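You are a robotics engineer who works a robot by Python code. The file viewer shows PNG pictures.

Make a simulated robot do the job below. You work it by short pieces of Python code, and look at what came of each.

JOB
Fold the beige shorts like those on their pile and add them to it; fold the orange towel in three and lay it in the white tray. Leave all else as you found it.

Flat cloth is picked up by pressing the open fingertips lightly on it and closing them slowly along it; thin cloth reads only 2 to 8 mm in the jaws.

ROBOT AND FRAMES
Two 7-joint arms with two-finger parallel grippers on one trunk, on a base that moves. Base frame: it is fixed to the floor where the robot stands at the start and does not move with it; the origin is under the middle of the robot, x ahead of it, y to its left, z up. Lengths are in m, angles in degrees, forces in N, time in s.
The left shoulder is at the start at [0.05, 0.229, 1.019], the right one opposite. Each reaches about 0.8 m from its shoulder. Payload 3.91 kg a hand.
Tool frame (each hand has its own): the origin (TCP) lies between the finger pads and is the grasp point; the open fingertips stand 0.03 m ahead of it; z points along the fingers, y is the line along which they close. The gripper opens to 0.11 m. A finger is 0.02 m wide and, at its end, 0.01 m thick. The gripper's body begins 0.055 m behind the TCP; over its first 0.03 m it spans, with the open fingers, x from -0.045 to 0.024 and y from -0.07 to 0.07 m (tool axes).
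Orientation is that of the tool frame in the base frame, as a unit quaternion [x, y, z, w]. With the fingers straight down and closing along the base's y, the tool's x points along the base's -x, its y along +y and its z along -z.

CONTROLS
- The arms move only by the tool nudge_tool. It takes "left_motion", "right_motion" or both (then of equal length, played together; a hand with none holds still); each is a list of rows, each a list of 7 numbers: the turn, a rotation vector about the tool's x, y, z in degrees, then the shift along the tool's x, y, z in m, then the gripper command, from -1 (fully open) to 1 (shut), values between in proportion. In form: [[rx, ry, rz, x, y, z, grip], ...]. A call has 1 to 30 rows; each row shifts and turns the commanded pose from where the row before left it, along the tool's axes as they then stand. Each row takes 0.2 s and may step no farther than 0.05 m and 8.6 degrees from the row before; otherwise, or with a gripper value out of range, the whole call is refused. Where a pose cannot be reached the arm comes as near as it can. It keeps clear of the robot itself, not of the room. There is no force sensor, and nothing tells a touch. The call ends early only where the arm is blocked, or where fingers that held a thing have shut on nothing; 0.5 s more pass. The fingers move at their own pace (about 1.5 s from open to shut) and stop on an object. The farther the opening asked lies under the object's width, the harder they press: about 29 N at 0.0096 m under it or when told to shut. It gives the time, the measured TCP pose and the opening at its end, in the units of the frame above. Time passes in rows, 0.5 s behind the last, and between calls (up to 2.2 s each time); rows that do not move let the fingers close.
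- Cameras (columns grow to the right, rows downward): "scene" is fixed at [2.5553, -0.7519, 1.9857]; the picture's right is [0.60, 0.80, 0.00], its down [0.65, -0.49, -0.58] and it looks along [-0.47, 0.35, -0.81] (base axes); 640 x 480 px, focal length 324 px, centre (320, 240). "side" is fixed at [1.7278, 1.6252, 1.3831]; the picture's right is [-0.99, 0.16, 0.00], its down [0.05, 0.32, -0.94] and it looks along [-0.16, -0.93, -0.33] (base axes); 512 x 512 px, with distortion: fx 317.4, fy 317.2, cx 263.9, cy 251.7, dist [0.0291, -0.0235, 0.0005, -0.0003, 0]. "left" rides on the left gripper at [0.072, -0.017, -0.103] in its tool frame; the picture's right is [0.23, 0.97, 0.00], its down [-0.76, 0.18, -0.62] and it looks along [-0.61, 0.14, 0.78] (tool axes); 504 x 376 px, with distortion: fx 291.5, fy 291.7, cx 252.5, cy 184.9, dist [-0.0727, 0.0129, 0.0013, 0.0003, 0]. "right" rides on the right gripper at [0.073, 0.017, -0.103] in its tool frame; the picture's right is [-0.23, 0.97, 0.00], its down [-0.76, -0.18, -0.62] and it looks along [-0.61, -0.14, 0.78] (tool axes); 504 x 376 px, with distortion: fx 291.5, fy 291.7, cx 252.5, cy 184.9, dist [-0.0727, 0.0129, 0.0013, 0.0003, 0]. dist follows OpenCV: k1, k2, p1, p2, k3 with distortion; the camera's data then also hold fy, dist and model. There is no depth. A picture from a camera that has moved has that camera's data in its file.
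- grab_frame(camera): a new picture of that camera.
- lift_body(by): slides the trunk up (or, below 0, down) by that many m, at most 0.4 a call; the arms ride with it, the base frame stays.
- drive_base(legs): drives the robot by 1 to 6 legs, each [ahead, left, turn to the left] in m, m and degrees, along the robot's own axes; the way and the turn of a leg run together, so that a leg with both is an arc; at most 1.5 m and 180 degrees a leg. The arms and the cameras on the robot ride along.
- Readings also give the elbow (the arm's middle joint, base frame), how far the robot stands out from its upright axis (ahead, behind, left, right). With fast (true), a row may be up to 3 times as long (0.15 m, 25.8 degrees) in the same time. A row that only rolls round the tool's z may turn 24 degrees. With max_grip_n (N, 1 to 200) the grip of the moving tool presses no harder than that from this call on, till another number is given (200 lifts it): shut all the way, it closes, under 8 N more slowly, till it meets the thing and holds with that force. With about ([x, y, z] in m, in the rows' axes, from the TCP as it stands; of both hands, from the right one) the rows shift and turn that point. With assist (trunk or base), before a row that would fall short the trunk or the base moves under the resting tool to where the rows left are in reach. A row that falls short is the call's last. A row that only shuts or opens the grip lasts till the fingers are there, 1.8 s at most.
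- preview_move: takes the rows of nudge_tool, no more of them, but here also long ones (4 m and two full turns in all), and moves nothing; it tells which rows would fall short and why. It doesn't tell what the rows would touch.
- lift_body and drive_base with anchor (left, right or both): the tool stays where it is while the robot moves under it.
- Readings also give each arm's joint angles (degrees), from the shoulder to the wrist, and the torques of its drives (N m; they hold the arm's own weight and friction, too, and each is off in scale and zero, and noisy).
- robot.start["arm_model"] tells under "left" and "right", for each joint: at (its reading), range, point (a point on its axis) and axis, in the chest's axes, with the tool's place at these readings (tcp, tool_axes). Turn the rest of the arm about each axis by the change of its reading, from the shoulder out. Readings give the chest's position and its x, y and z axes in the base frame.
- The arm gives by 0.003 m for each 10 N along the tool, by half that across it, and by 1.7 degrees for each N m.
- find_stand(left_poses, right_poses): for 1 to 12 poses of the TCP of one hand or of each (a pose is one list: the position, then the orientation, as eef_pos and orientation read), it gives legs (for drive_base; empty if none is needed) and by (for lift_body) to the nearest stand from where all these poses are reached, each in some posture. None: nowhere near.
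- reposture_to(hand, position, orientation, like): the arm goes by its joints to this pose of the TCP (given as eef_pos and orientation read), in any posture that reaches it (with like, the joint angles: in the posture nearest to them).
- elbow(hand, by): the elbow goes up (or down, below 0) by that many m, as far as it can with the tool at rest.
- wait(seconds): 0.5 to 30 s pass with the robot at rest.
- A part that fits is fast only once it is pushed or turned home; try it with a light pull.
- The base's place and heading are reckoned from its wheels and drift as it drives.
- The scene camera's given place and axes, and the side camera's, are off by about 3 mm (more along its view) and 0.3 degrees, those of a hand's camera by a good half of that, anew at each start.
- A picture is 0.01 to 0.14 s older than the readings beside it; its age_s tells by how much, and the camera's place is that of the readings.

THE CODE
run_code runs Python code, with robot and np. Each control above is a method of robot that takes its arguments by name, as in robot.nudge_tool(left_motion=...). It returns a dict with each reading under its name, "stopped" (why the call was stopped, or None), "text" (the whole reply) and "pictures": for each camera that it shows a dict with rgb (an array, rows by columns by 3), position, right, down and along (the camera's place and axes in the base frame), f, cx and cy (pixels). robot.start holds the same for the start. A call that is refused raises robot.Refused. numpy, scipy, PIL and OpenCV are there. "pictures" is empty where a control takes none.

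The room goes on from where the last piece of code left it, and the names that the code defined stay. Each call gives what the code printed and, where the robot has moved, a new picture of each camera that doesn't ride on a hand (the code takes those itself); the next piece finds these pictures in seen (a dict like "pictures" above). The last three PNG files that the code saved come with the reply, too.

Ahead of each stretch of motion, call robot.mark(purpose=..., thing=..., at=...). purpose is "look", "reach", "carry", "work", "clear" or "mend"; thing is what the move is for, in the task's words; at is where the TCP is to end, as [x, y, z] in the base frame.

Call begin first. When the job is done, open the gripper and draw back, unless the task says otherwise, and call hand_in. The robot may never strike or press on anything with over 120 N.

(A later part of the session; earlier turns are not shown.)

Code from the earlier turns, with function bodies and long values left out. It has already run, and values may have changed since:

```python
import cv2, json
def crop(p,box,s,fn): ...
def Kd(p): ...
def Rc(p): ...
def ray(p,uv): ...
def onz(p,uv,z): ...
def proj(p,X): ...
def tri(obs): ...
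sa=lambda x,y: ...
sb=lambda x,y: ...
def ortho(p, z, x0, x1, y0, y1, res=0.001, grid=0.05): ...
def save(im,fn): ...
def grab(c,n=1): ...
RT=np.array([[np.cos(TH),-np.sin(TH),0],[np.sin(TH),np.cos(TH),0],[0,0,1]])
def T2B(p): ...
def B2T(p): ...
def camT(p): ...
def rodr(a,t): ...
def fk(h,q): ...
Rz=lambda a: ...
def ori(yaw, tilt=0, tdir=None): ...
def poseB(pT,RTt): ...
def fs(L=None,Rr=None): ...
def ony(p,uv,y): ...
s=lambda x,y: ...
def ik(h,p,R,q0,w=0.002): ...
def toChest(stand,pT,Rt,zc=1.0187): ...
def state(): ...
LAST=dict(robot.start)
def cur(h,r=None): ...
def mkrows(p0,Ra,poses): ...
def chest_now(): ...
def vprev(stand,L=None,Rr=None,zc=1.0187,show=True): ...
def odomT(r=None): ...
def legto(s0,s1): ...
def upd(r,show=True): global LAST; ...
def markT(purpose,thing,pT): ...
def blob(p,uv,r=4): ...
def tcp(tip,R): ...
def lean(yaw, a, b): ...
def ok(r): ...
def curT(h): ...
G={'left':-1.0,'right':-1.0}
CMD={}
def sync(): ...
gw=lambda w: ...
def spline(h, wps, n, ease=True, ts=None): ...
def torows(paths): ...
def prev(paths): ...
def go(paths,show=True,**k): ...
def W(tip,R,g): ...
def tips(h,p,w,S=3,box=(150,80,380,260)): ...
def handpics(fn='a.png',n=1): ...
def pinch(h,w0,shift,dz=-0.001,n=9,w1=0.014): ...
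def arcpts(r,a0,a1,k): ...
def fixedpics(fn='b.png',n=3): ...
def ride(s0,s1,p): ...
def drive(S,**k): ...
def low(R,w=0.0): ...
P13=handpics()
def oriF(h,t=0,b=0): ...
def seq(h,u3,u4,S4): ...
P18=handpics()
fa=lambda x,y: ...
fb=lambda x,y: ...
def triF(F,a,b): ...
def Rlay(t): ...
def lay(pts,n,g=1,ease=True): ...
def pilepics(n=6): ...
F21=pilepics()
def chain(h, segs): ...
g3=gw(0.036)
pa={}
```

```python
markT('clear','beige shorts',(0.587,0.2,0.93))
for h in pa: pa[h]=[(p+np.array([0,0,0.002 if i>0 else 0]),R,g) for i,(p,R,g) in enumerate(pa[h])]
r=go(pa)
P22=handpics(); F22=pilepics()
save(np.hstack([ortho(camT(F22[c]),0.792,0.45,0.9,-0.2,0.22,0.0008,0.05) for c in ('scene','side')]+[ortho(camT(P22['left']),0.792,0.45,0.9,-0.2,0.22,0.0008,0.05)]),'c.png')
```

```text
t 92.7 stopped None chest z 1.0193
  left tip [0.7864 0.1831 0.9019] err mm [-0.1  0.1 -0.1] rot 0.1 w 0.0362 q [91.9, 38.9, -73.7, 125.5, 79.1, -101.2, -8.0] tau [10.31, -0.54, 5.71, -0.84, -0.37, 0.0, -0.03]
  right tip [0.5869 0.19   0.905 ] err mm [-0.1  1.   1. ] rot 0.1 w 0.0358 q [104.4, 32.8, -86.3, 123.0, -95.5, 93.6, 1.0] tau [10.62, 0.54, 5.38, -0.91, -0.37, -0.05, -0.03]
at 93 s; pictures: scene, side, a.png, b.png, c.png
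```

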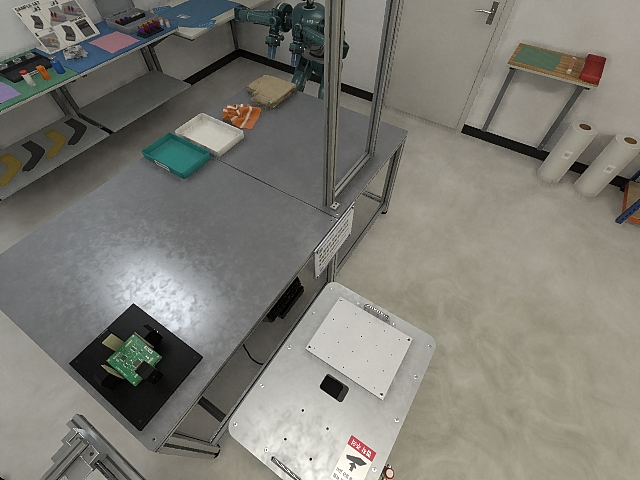

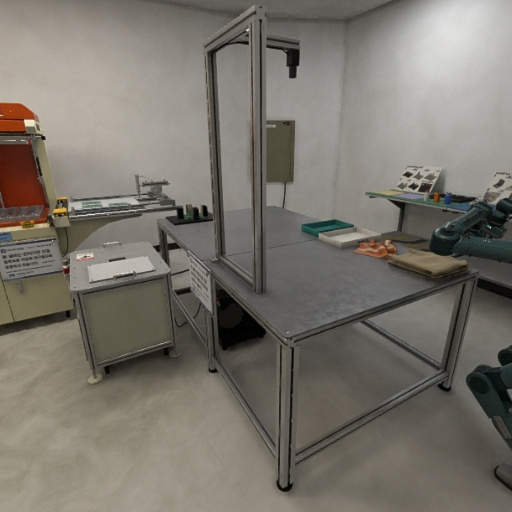

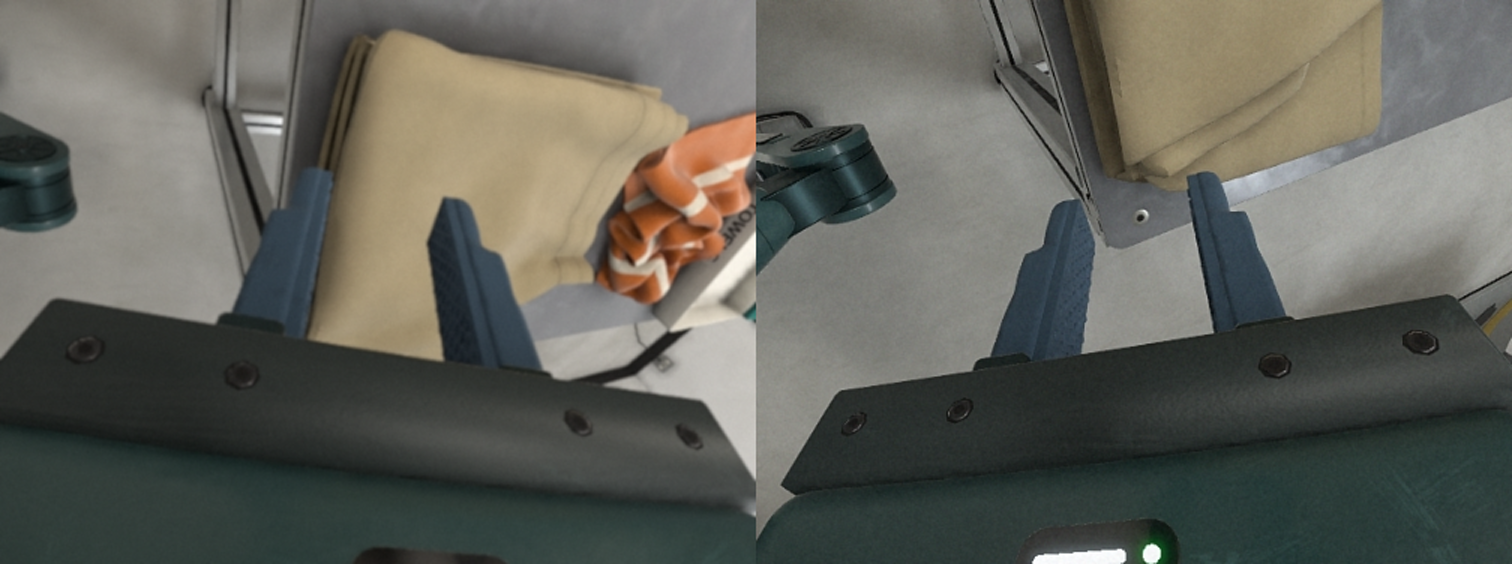

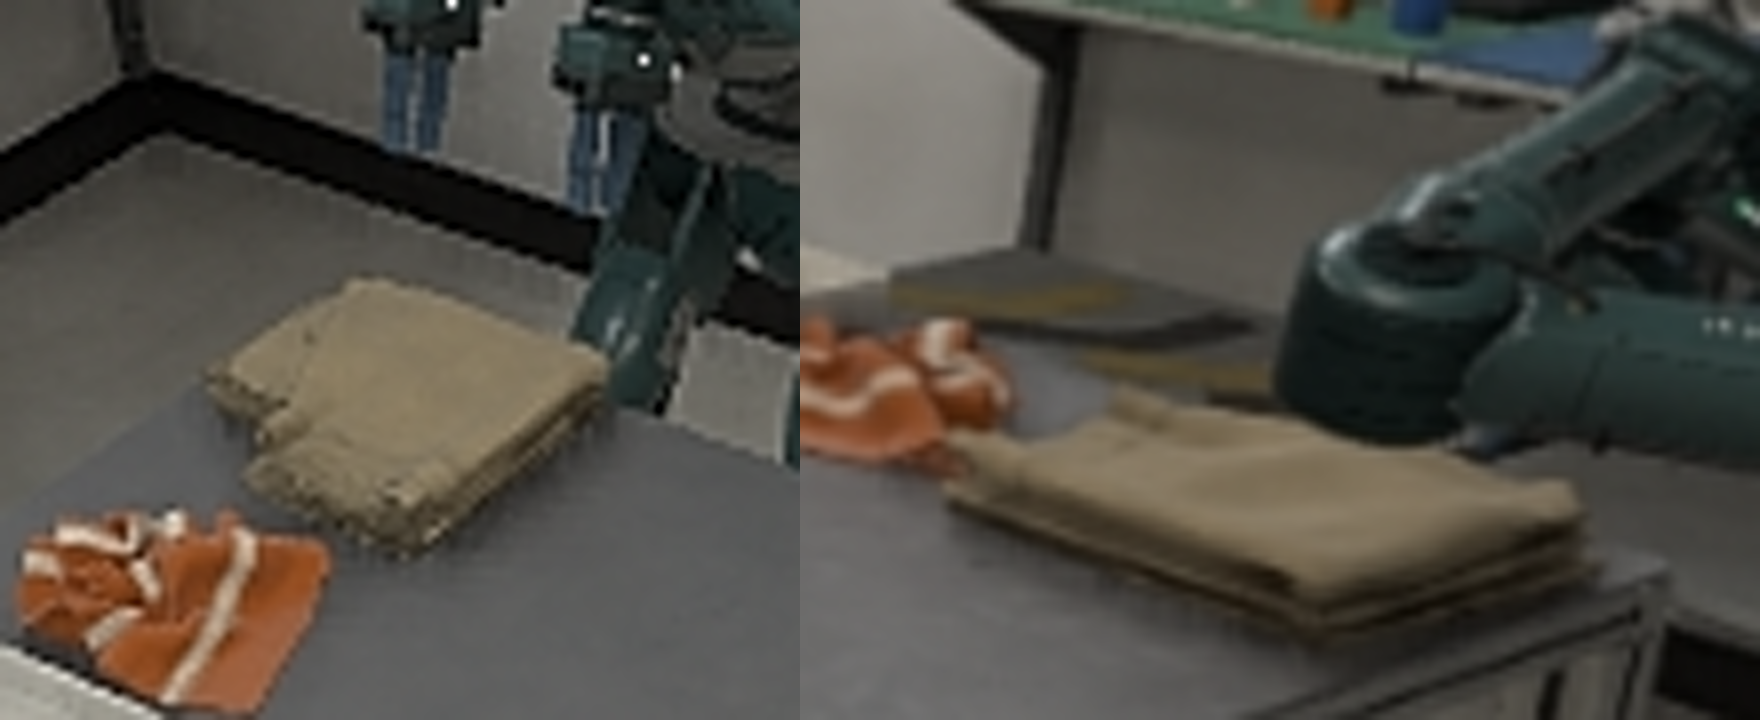

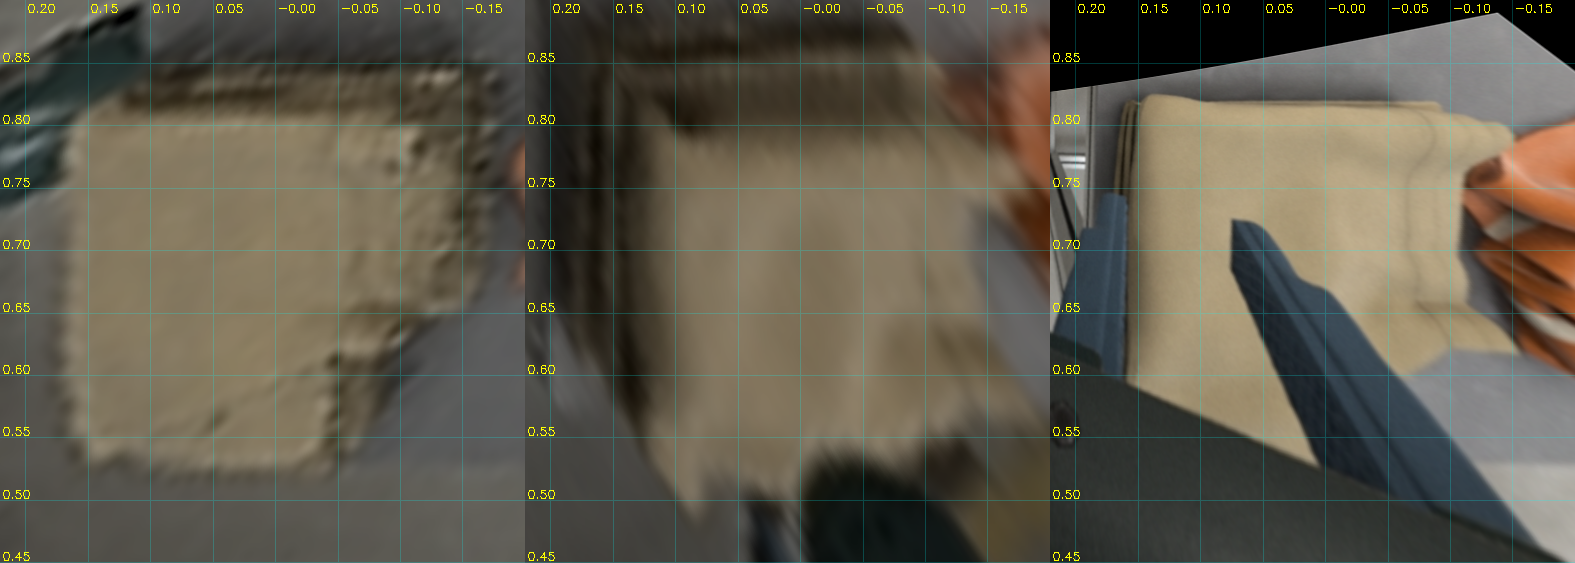

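```python
def cr(p,box,s):
    x0,y0,x1,y1=box; return cv2.resize(p['rgb'][y0:y1,x0:x1],None,fx=s,fy=s,interpolation=cv2.INTER_CUBIC)
P22={c:grab(c,6) for c in ('left','right')}
save(np.hstack([cr(P22['left'],(370,50,504,230),5),cr(P13['left'],(20,0,210,180),5)]),'a.png')
Fs=dict(scene=grab('scene',16),side=grab('side',16))
save(np.hstack([cr(Fs['scene'],(212,90,272,140),14),cr(Fs['side'],(345,220,405,270),14)]),'b.png')
save(np.hstack([ortho(camT(p),0.755,0.45,0.9,-0.5,-0.08,0.0008,0.05) for p in (Fs['scene'],P22['left'],P13['left'])]),'c.png')
```

```text
at 93 s; pictures: a.png, b.png, c.png
```

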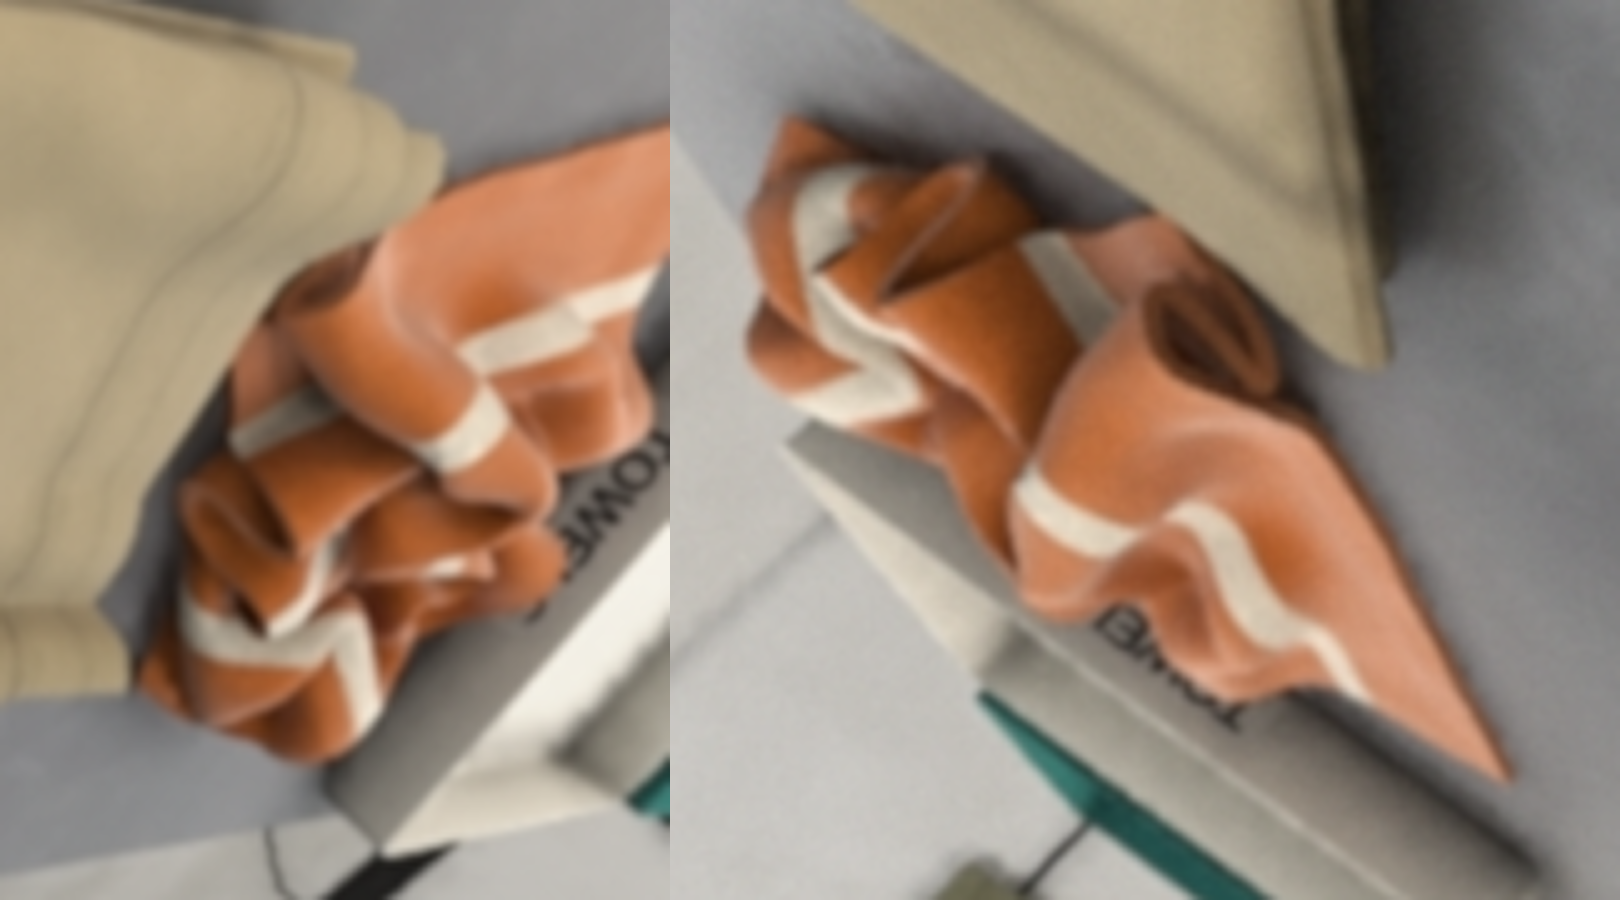

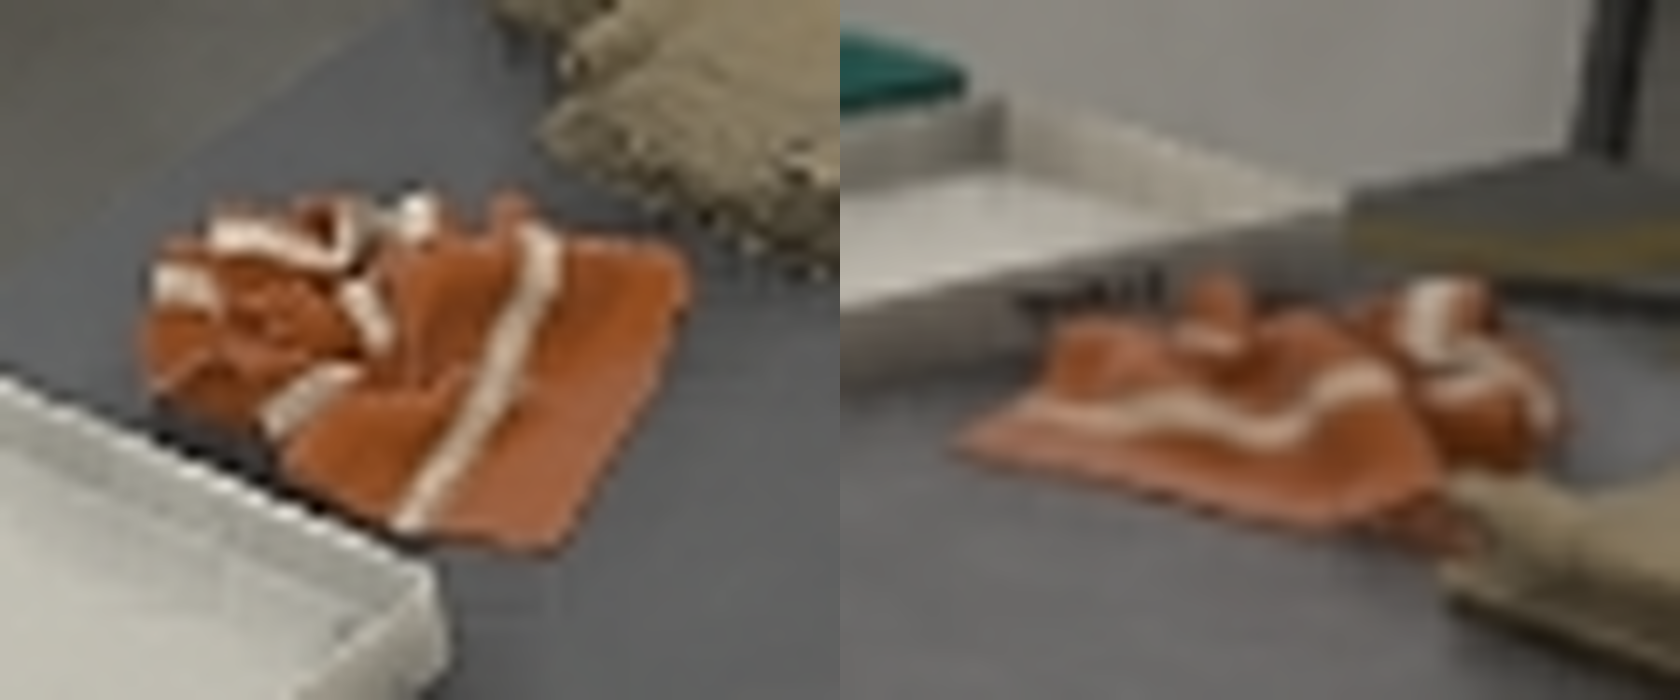

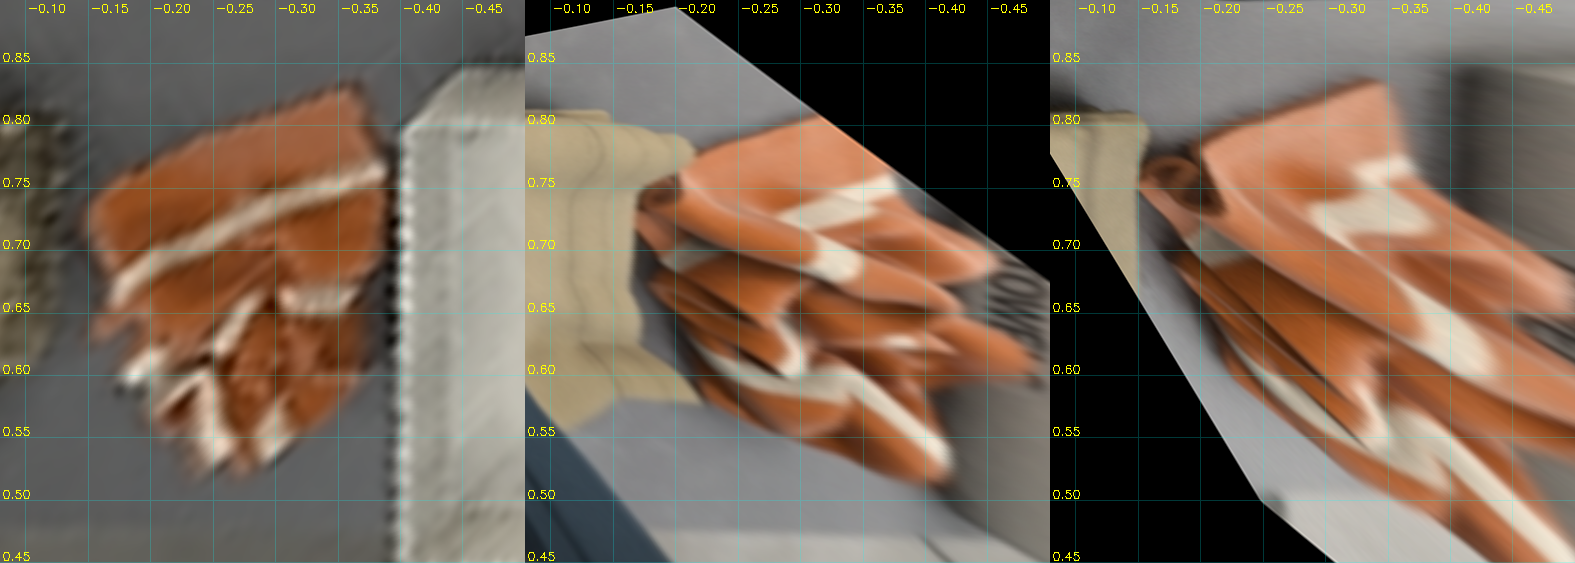

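```python
pS=camT(Fs['scene'])
for n,uv,z in [('bench foot',(82,119),0),('bench foot2',(110,133),0),('shelf edge',(0,192),0.15),('shelf edge',(190,90),0.15),('bench top edge',(0,110),0.8),('bench top edge',(160,45),0.8),('table corner',(0,254),0.75),('table corner',(150,452),0.75)]:
    print(n,onz(pS,uv,z).round(3))
save(ortho(pS,0.75,0.2,1.7,-2.0,0.2,0.0016,0.1),'a.png')
print('tray',[triF(Fs,a,b) for a,b in [((175,285),(1208,177)),((72,368),(1116,133)),((8,212),(1364,136))]])
print(triF(Fs,(128,0),(1208,177)))
save(np.hstack([ortho(camT(P18['right']),z,0.45,0.9,-0.75,-0.35,0.0007,0.05) for z in (0.752,0.797)]),'b.png')
crop(P18['right'],(140,150,260,260),8,'c.png')
```

```text
bench foot [-1.549 -0.421  0.   ]
bench foot2 [-1.103 -0.414  0.   ]
shelf edge [-0.941 -1.445  0.15 ]
shelf edge [-0.779  0.416  0.15 ]
bench top edge [-0.592 -1.117  0.8  ]
bench top edge [-0.441  0.05   0.8  ]
table corner [ 0.465 -1.701  0.75 ]
table corner [ 1.646 -1.843  0.75 ]
tray [(array([ 0.852, -0.445,  0.794]), [0.0047, 0.0047]), (array([ 0.853, -0.67 ,  0.802]), [0.0027, 0.0027]), (array([ 0.513, -0.449,  0.805]), [0.0005, 0.0005])]
(array([ 0.848, -0.351,  0.985]), [0.1816, 0.1816])
at 93 s; pictures: a.png, b.png, c.png
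```

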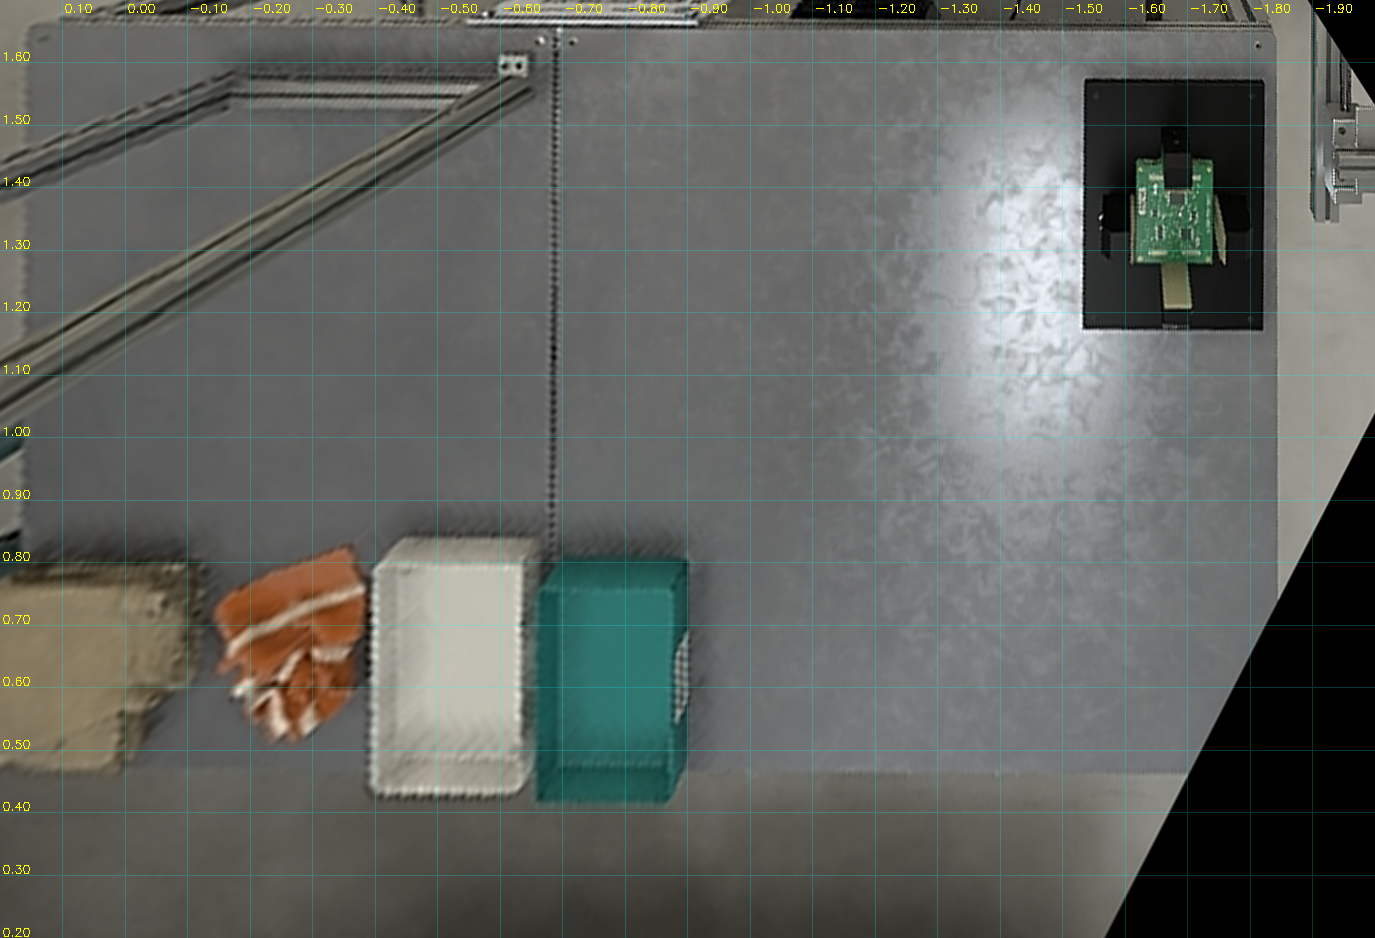

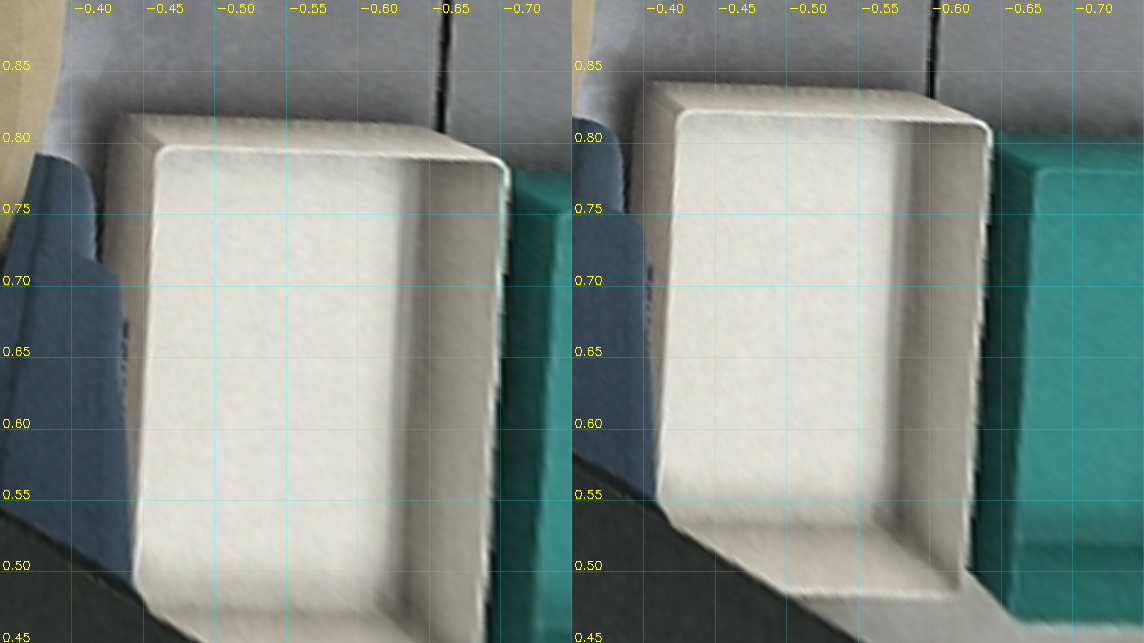

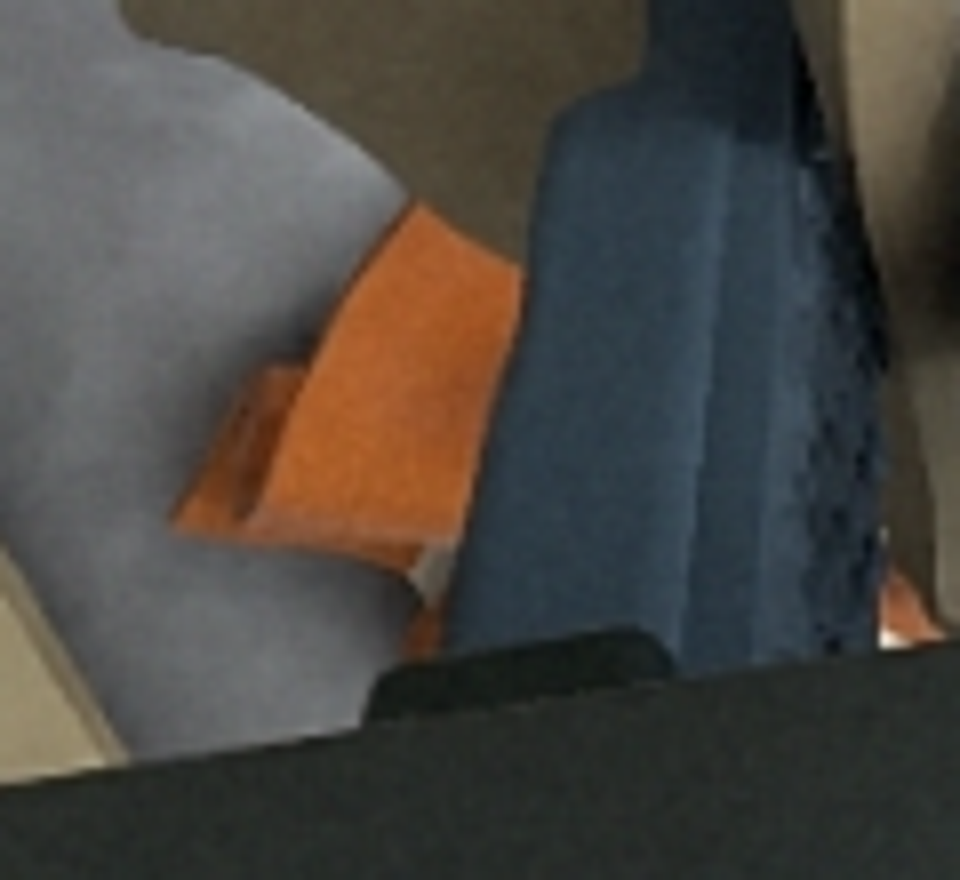

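```python
OT=np.zeros(3); THd=20.4
def T2B(p): return np.array(p,float)@RT.T+OT
def B2T(p): return (np.array(p,float)-OT)@RT
RT0=RT.copy()
def camT(p):
    if p.get('T'): return p
    q=dict(p); q['T']=True
    fixed=abs(p['f']-291.5)>1
    R_,O_=(RT0,np.zeros(3)) if fixed else (RT,OT)
    q['position']=(np.array(p['position'])-O_)@R_
    for k in ['right','down','along']: q[k]=np.array(p[k])@R_
    return q
def odomT(r=None):
    r=r or LAST; x,y,a=r['robot x, y, heading']; p=B2T([x,y,0]); return np.array([p[0],p[1],a-THd])
def correct(seenp,truep,dang):
    # the true table axes stand turned by dang in the present ones; seenp is truly at truep
    global RT,OT,THd
    b=T2B([seenp[0],seenp[1],0]); THd+=dang; RT=Rz(THd); OT=b-RT@np.array([truep[0],truep[1],0]); sync()
pr=camT(P22['right']); a=blob(P22['right'],(257,144),4); sc=onz(pr,a,0.748); print(a,sc)
e1=[onz(pr,(x/1.5-504,y/1.5),0.748) for x,y in [(1140,243),(1300,183),(1510,105)]]; print(np.round(e1,4),np.degrees(np.arctan2(e1[0][0]-e1[2][0],e1[0][1]-e1[2][1])))
e2=[onz(pr,(x/1.5-504,y/1.5),0.748) for x,y in [(1098,225),(1037,10)]]; print(np.round(e2,4),np.degrees(np.arctan2(e2[1][1]-e2[0][1],e2[1][0]-e2[0][0])))
save(ortho(pr,0.748,0.42,0.72,-0.15,0.22,0.0004,0.05),'a.png')
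```

```text
(np.float64(255.72631220177232), np.float64(144.97580095432858)) [0.48654541 0.1500688  0.748     ]
[[ 0.4644  0.1557  0.748 ]
 [ 0.4531  0.      0.748 ]
 [ 0.434  -0.2733  0.748 ]] 4.052236324984439
[[0.4952 0.1829 0.748 ]
 [0.6415 0.1739 0.748 ]] -3.4965203866113277
at 93 s; pictures: a.png
```

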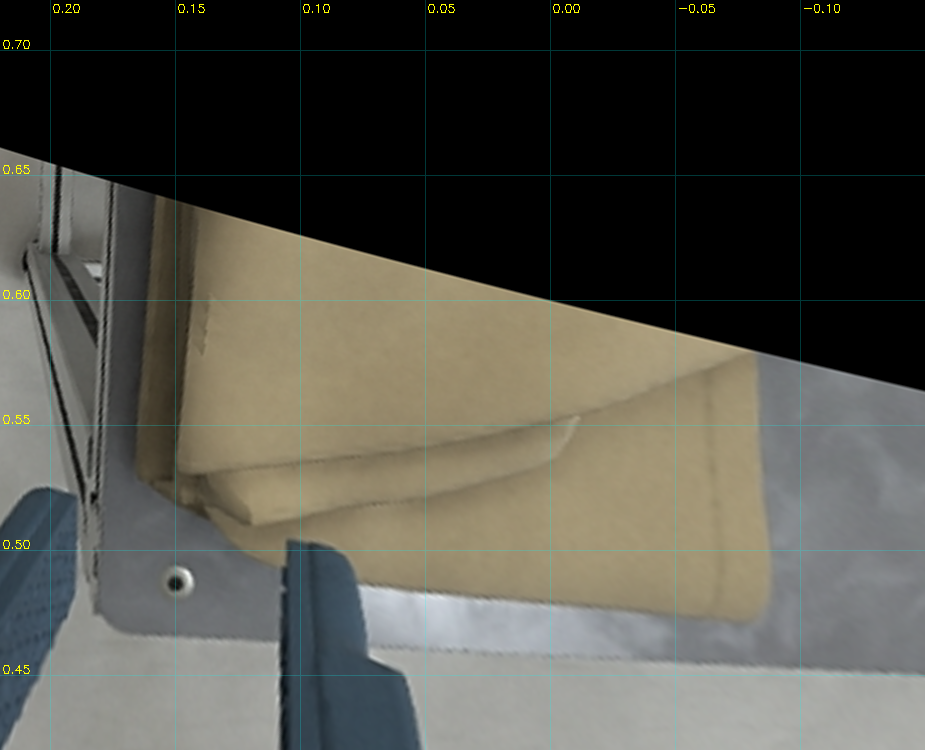

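```python
correct(sc,(0.501,0.132),-3.6)
print(odomT())
markT('reach','orange towel',(0.80,-0.345,0.79))
r=drive([(0.055,0.10,0),(0.145,-0.26,7)])
P23=handpics(n=2); F23=dict(scene=grab('scene',4),side=grab('side',4))
save(np.hstack([ortho(camT(P23[c]),0.749,0.35,0.9,-0.75,0.05,0.001,0.05) for c in ('left','right')]),'c.png')
```

```text
[  0.65617729   0.59276145 -86.6       ]
legs [[-0.11, -0.85, 86.6], [0.068, -0.365, 7.0]]
t 103.8 stopped None base [ 0.17  -0.248  9.1  ]
  left tip [ 0.5621 -0.0688  0.9018] w 0.0362
  right tip [ 0.5869 -0.2671  0.9053] w 0.0358
at 104 s; pictures: scene, side, a.png, c.png
```

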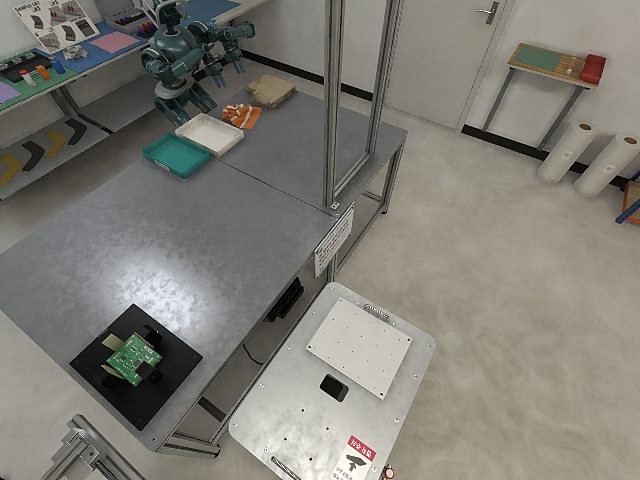

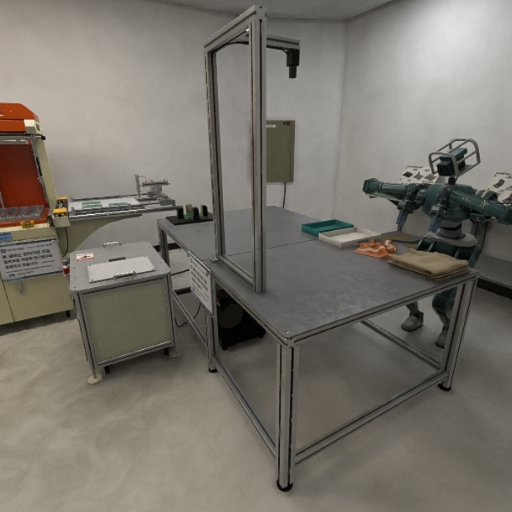

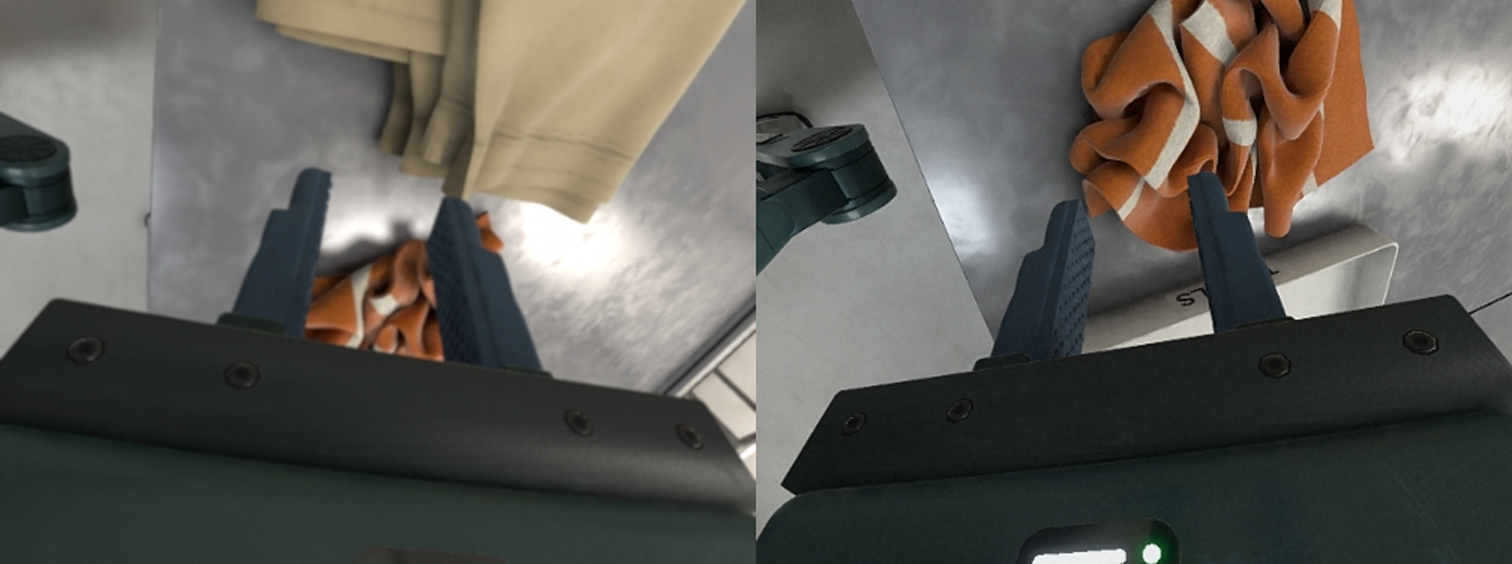

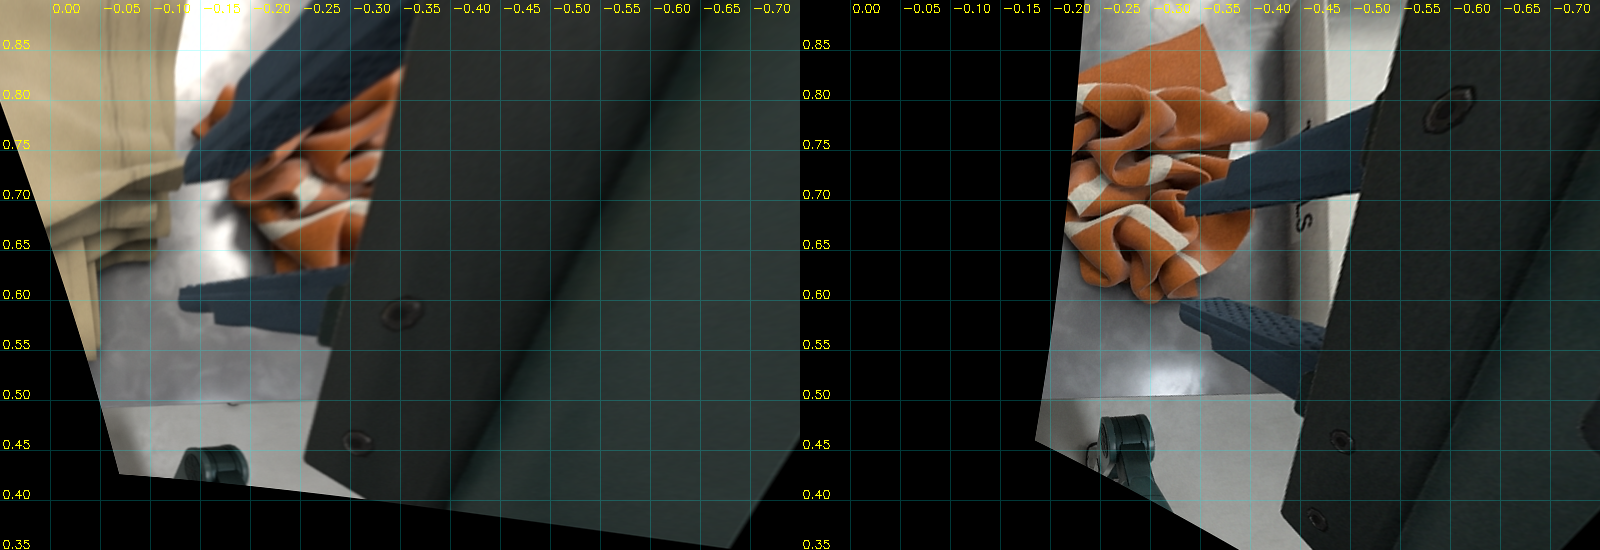

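```python
correct((0.503,-0.25),(0.478,-0.258),1.7); print(odomT())
markT('reach','orange towel',(0.79,-0.335,0.87))
g4=gw(0.042)
RA=ori(-68); RB=ori(-68,4)
pa={'left':spline('left',[W((0.725,-0.15,0.86),RB,g4)],9),'right':spline('right',[W((0.79,-0.335,0.85),RA,g4)],9)}
if prev(pa): r=go(pa)
P24=handpics(n=3)
save(np.hstack([ortho(camT(P24[c]),0.753,0.6,0.9,y0,y0+0.3,0.0004,0.05) for c,y0 in (('left',-0.35),('right',-0.5))]),'c.png')
```

```text
[ 0.14487612 -0.24654101  7.4       ]
preview: every row is in reach
t 106.0 stopped None chest z 1.0192
  left tip [ 0.7252 -0.1505  0.8601] err mm [ 0.2 -0.5  0.1] rot 0.1 w 0.0421 q [90.0, 4.3, -75.3, 50.2, 82.5, -97.8, -30.0] tau [16.67, -0.26, 5.01, 1.8, -0.01, 0.02, 0.06]
  right tip [ 0.7899 -0.3351  0.8496] err mm [-0.  -0.2 -0.4] rot 0.3 w 0.0418 q [94.6, 14.7, -89.0, 42.0, -88.4, 94.8, -77.3] tau [17.41, 1.06, 4.01, 0.16, -0.03, -0.21, 0.03]
at 106 s; pictures: scene, side, a.png, c.png
```

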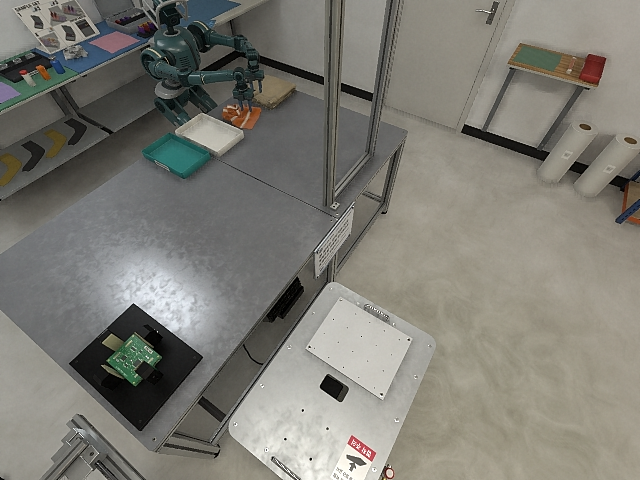

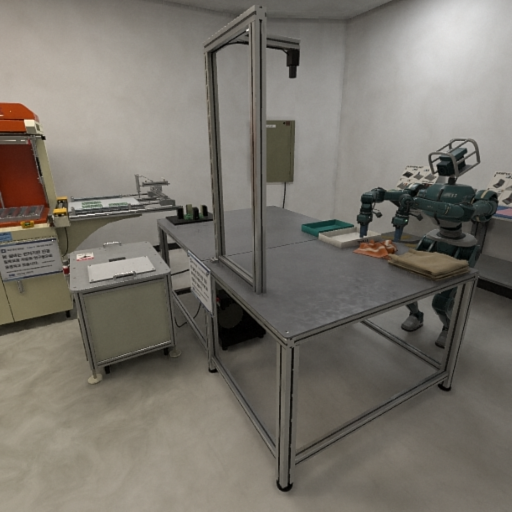

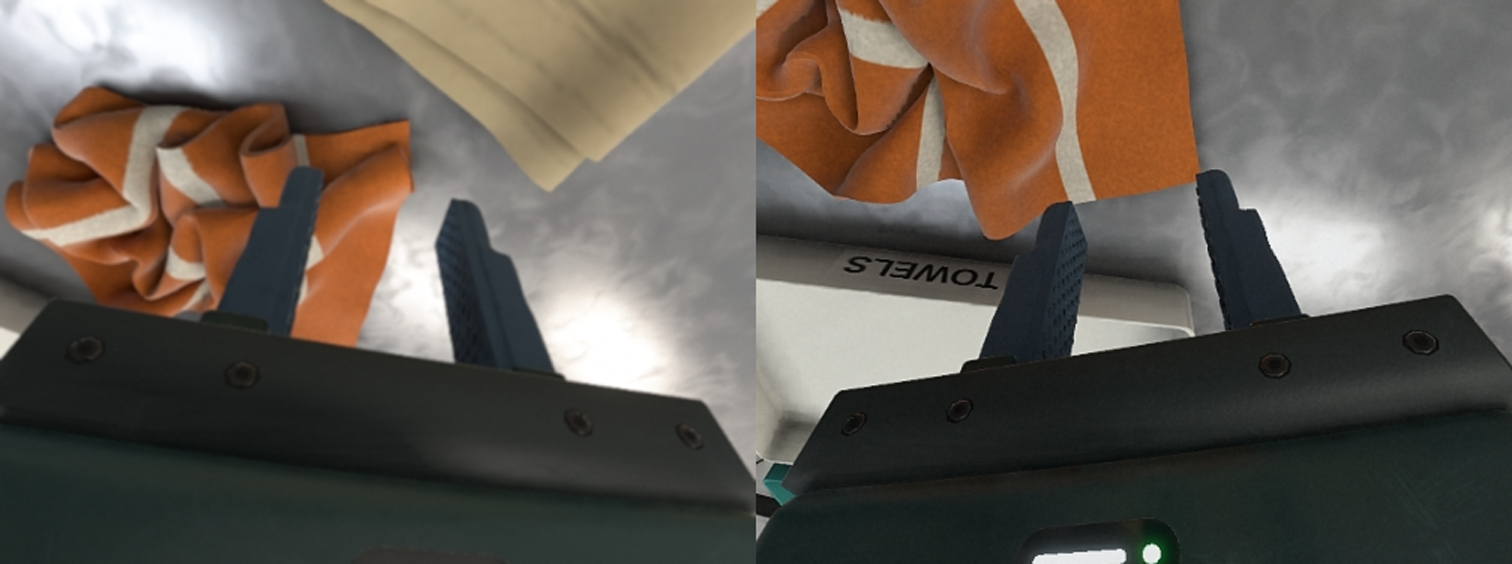

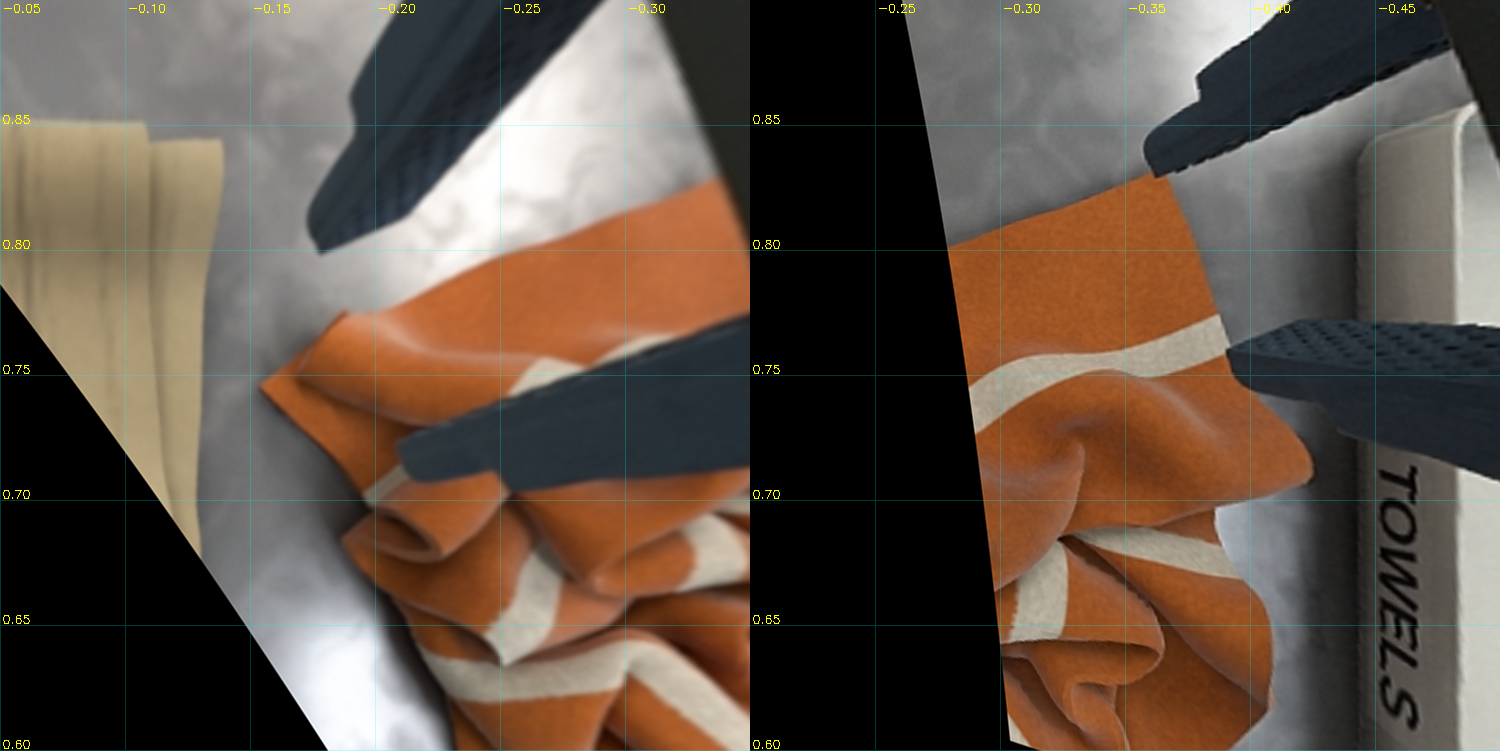

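```python
markT('reach','orange towel',(0.7945,-0.356,0.779))
RA=ori(-71)
pa={'right':spline('right',[W((0.7945,-0.354,0.785),RA,g4),W((0.7945,-0.356,0.7495),RA,g4)],7)}
if prev(pa): r=go(pa)
P25=handpics()
```

```text
preview: every row is in reach
t 107.6 stopped None chest z 1.0194
  right tip [ 0.7949 -0.3559  0.7533] err mm [0.4 0.1 3.8] rot 0.3 w 0.0418 q [85.7, 16.8, -90.9, 42.1, -91.1, 85.5, -76.7] tau [13.35, 0.58, 2.71, 0.07, 0.15, -0.35, -0.05]
at 108 s; pictures: scene, side, a.png
```

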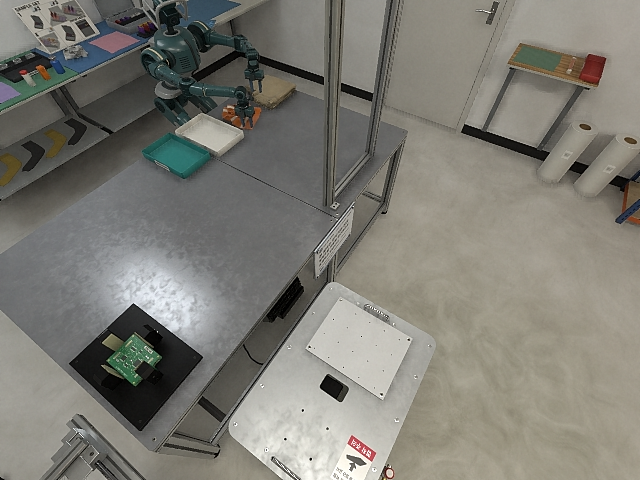

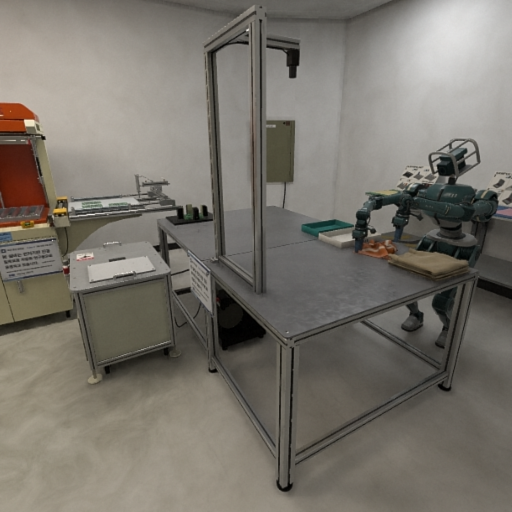

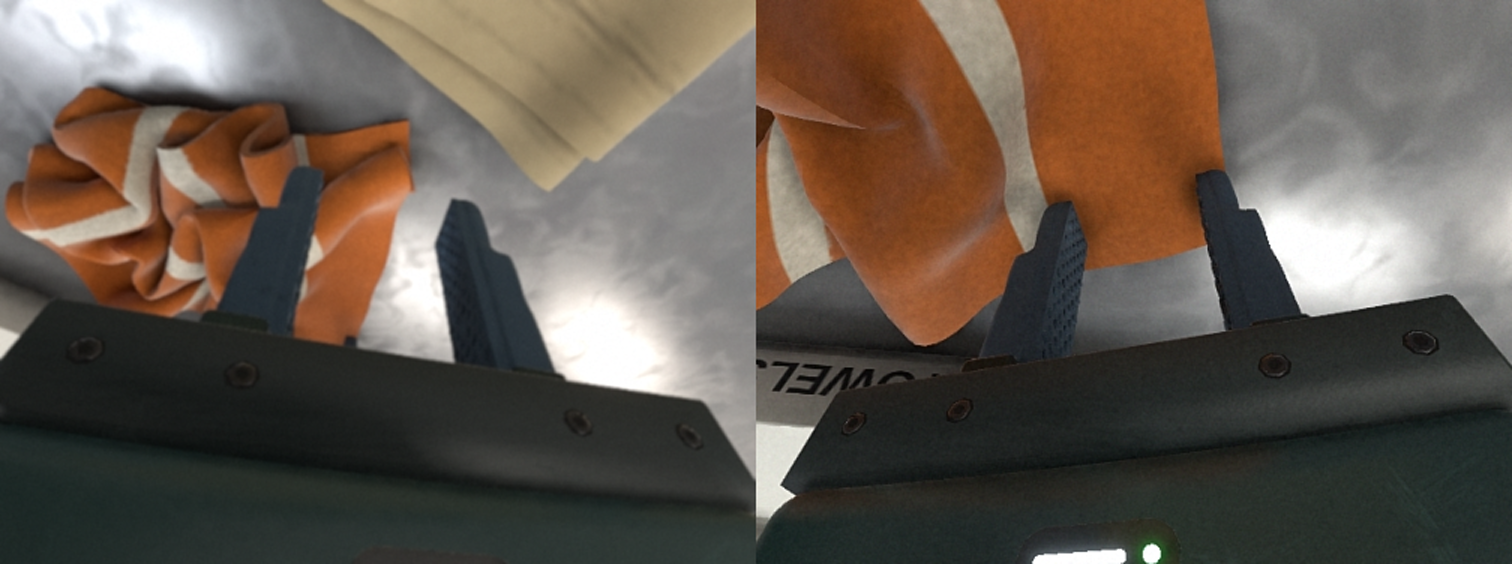

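```python
markT('work','orange towel',(0.79,-0.357,0.78))
r=go({'right':pinch('right',0.042,(-0.006,-0.002,0),dz=0.0015,n=7)})
if r['right_gripper_width']>0.0012:
    markT('work','orange towel',(0.78,-0.36,0.96))
    pa={'right':spline('right',[W((0.787,-0.352,0.83),RA,1),W((0.775,-0.36,0.93),lean(-73,0,10),1)],9)}
    if prev(pa): r=go(pa)
P26=handpics(n=2)
def towelpics(box1=(190,50,310,150),box2=(330,180,450,280),s=7,n=4):
    F=dict(scene=grab('scene',n),side=grab('side',n))
    a=cr(F['scene'],box1,s); b=cr(F['side'],box2,s); hh=min(a.shape[0],b.shape[0])
    save(np.hstack([a[:hh],b[:hh]]),'b.png'); return F
F26=towelpics()
save(ortho(camT(P26['left']),0.753,0.6,0.9,-0.4,-0.05,0.0004,0.05),'c.png')
```

```text
t 115.7 stopped None chest z 1.0192
  right tip [ 0.7899 -0.357   0.7536] err mm [0.7 0.9 3.3] rot 0.5 w 0.0063 q [85.8, 18.7, -91.1, 46.0, -91.4, 85.2, -74.6] tau [13.48, 0.84, 3.09, 0.34, 0.21, 0.2, 0.0]
preview: every row is in reach
t 118.0 stopped None chest z 1.0191
  right tip [ 0.7751 -0.3605  0.9299] err mm [ 0.1 -0.5 -0.1] rot 0.1 w 0.0057 q [101.4, 27.9, -85.6, 63.8, -89.6, 94.3, -63.7] tau [15.6, -0.49, 5.67, -0.32, 0.13, -0.19, -0.05]
at 119 s; pictures: scene, side, a.png, b.png, c.png
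```

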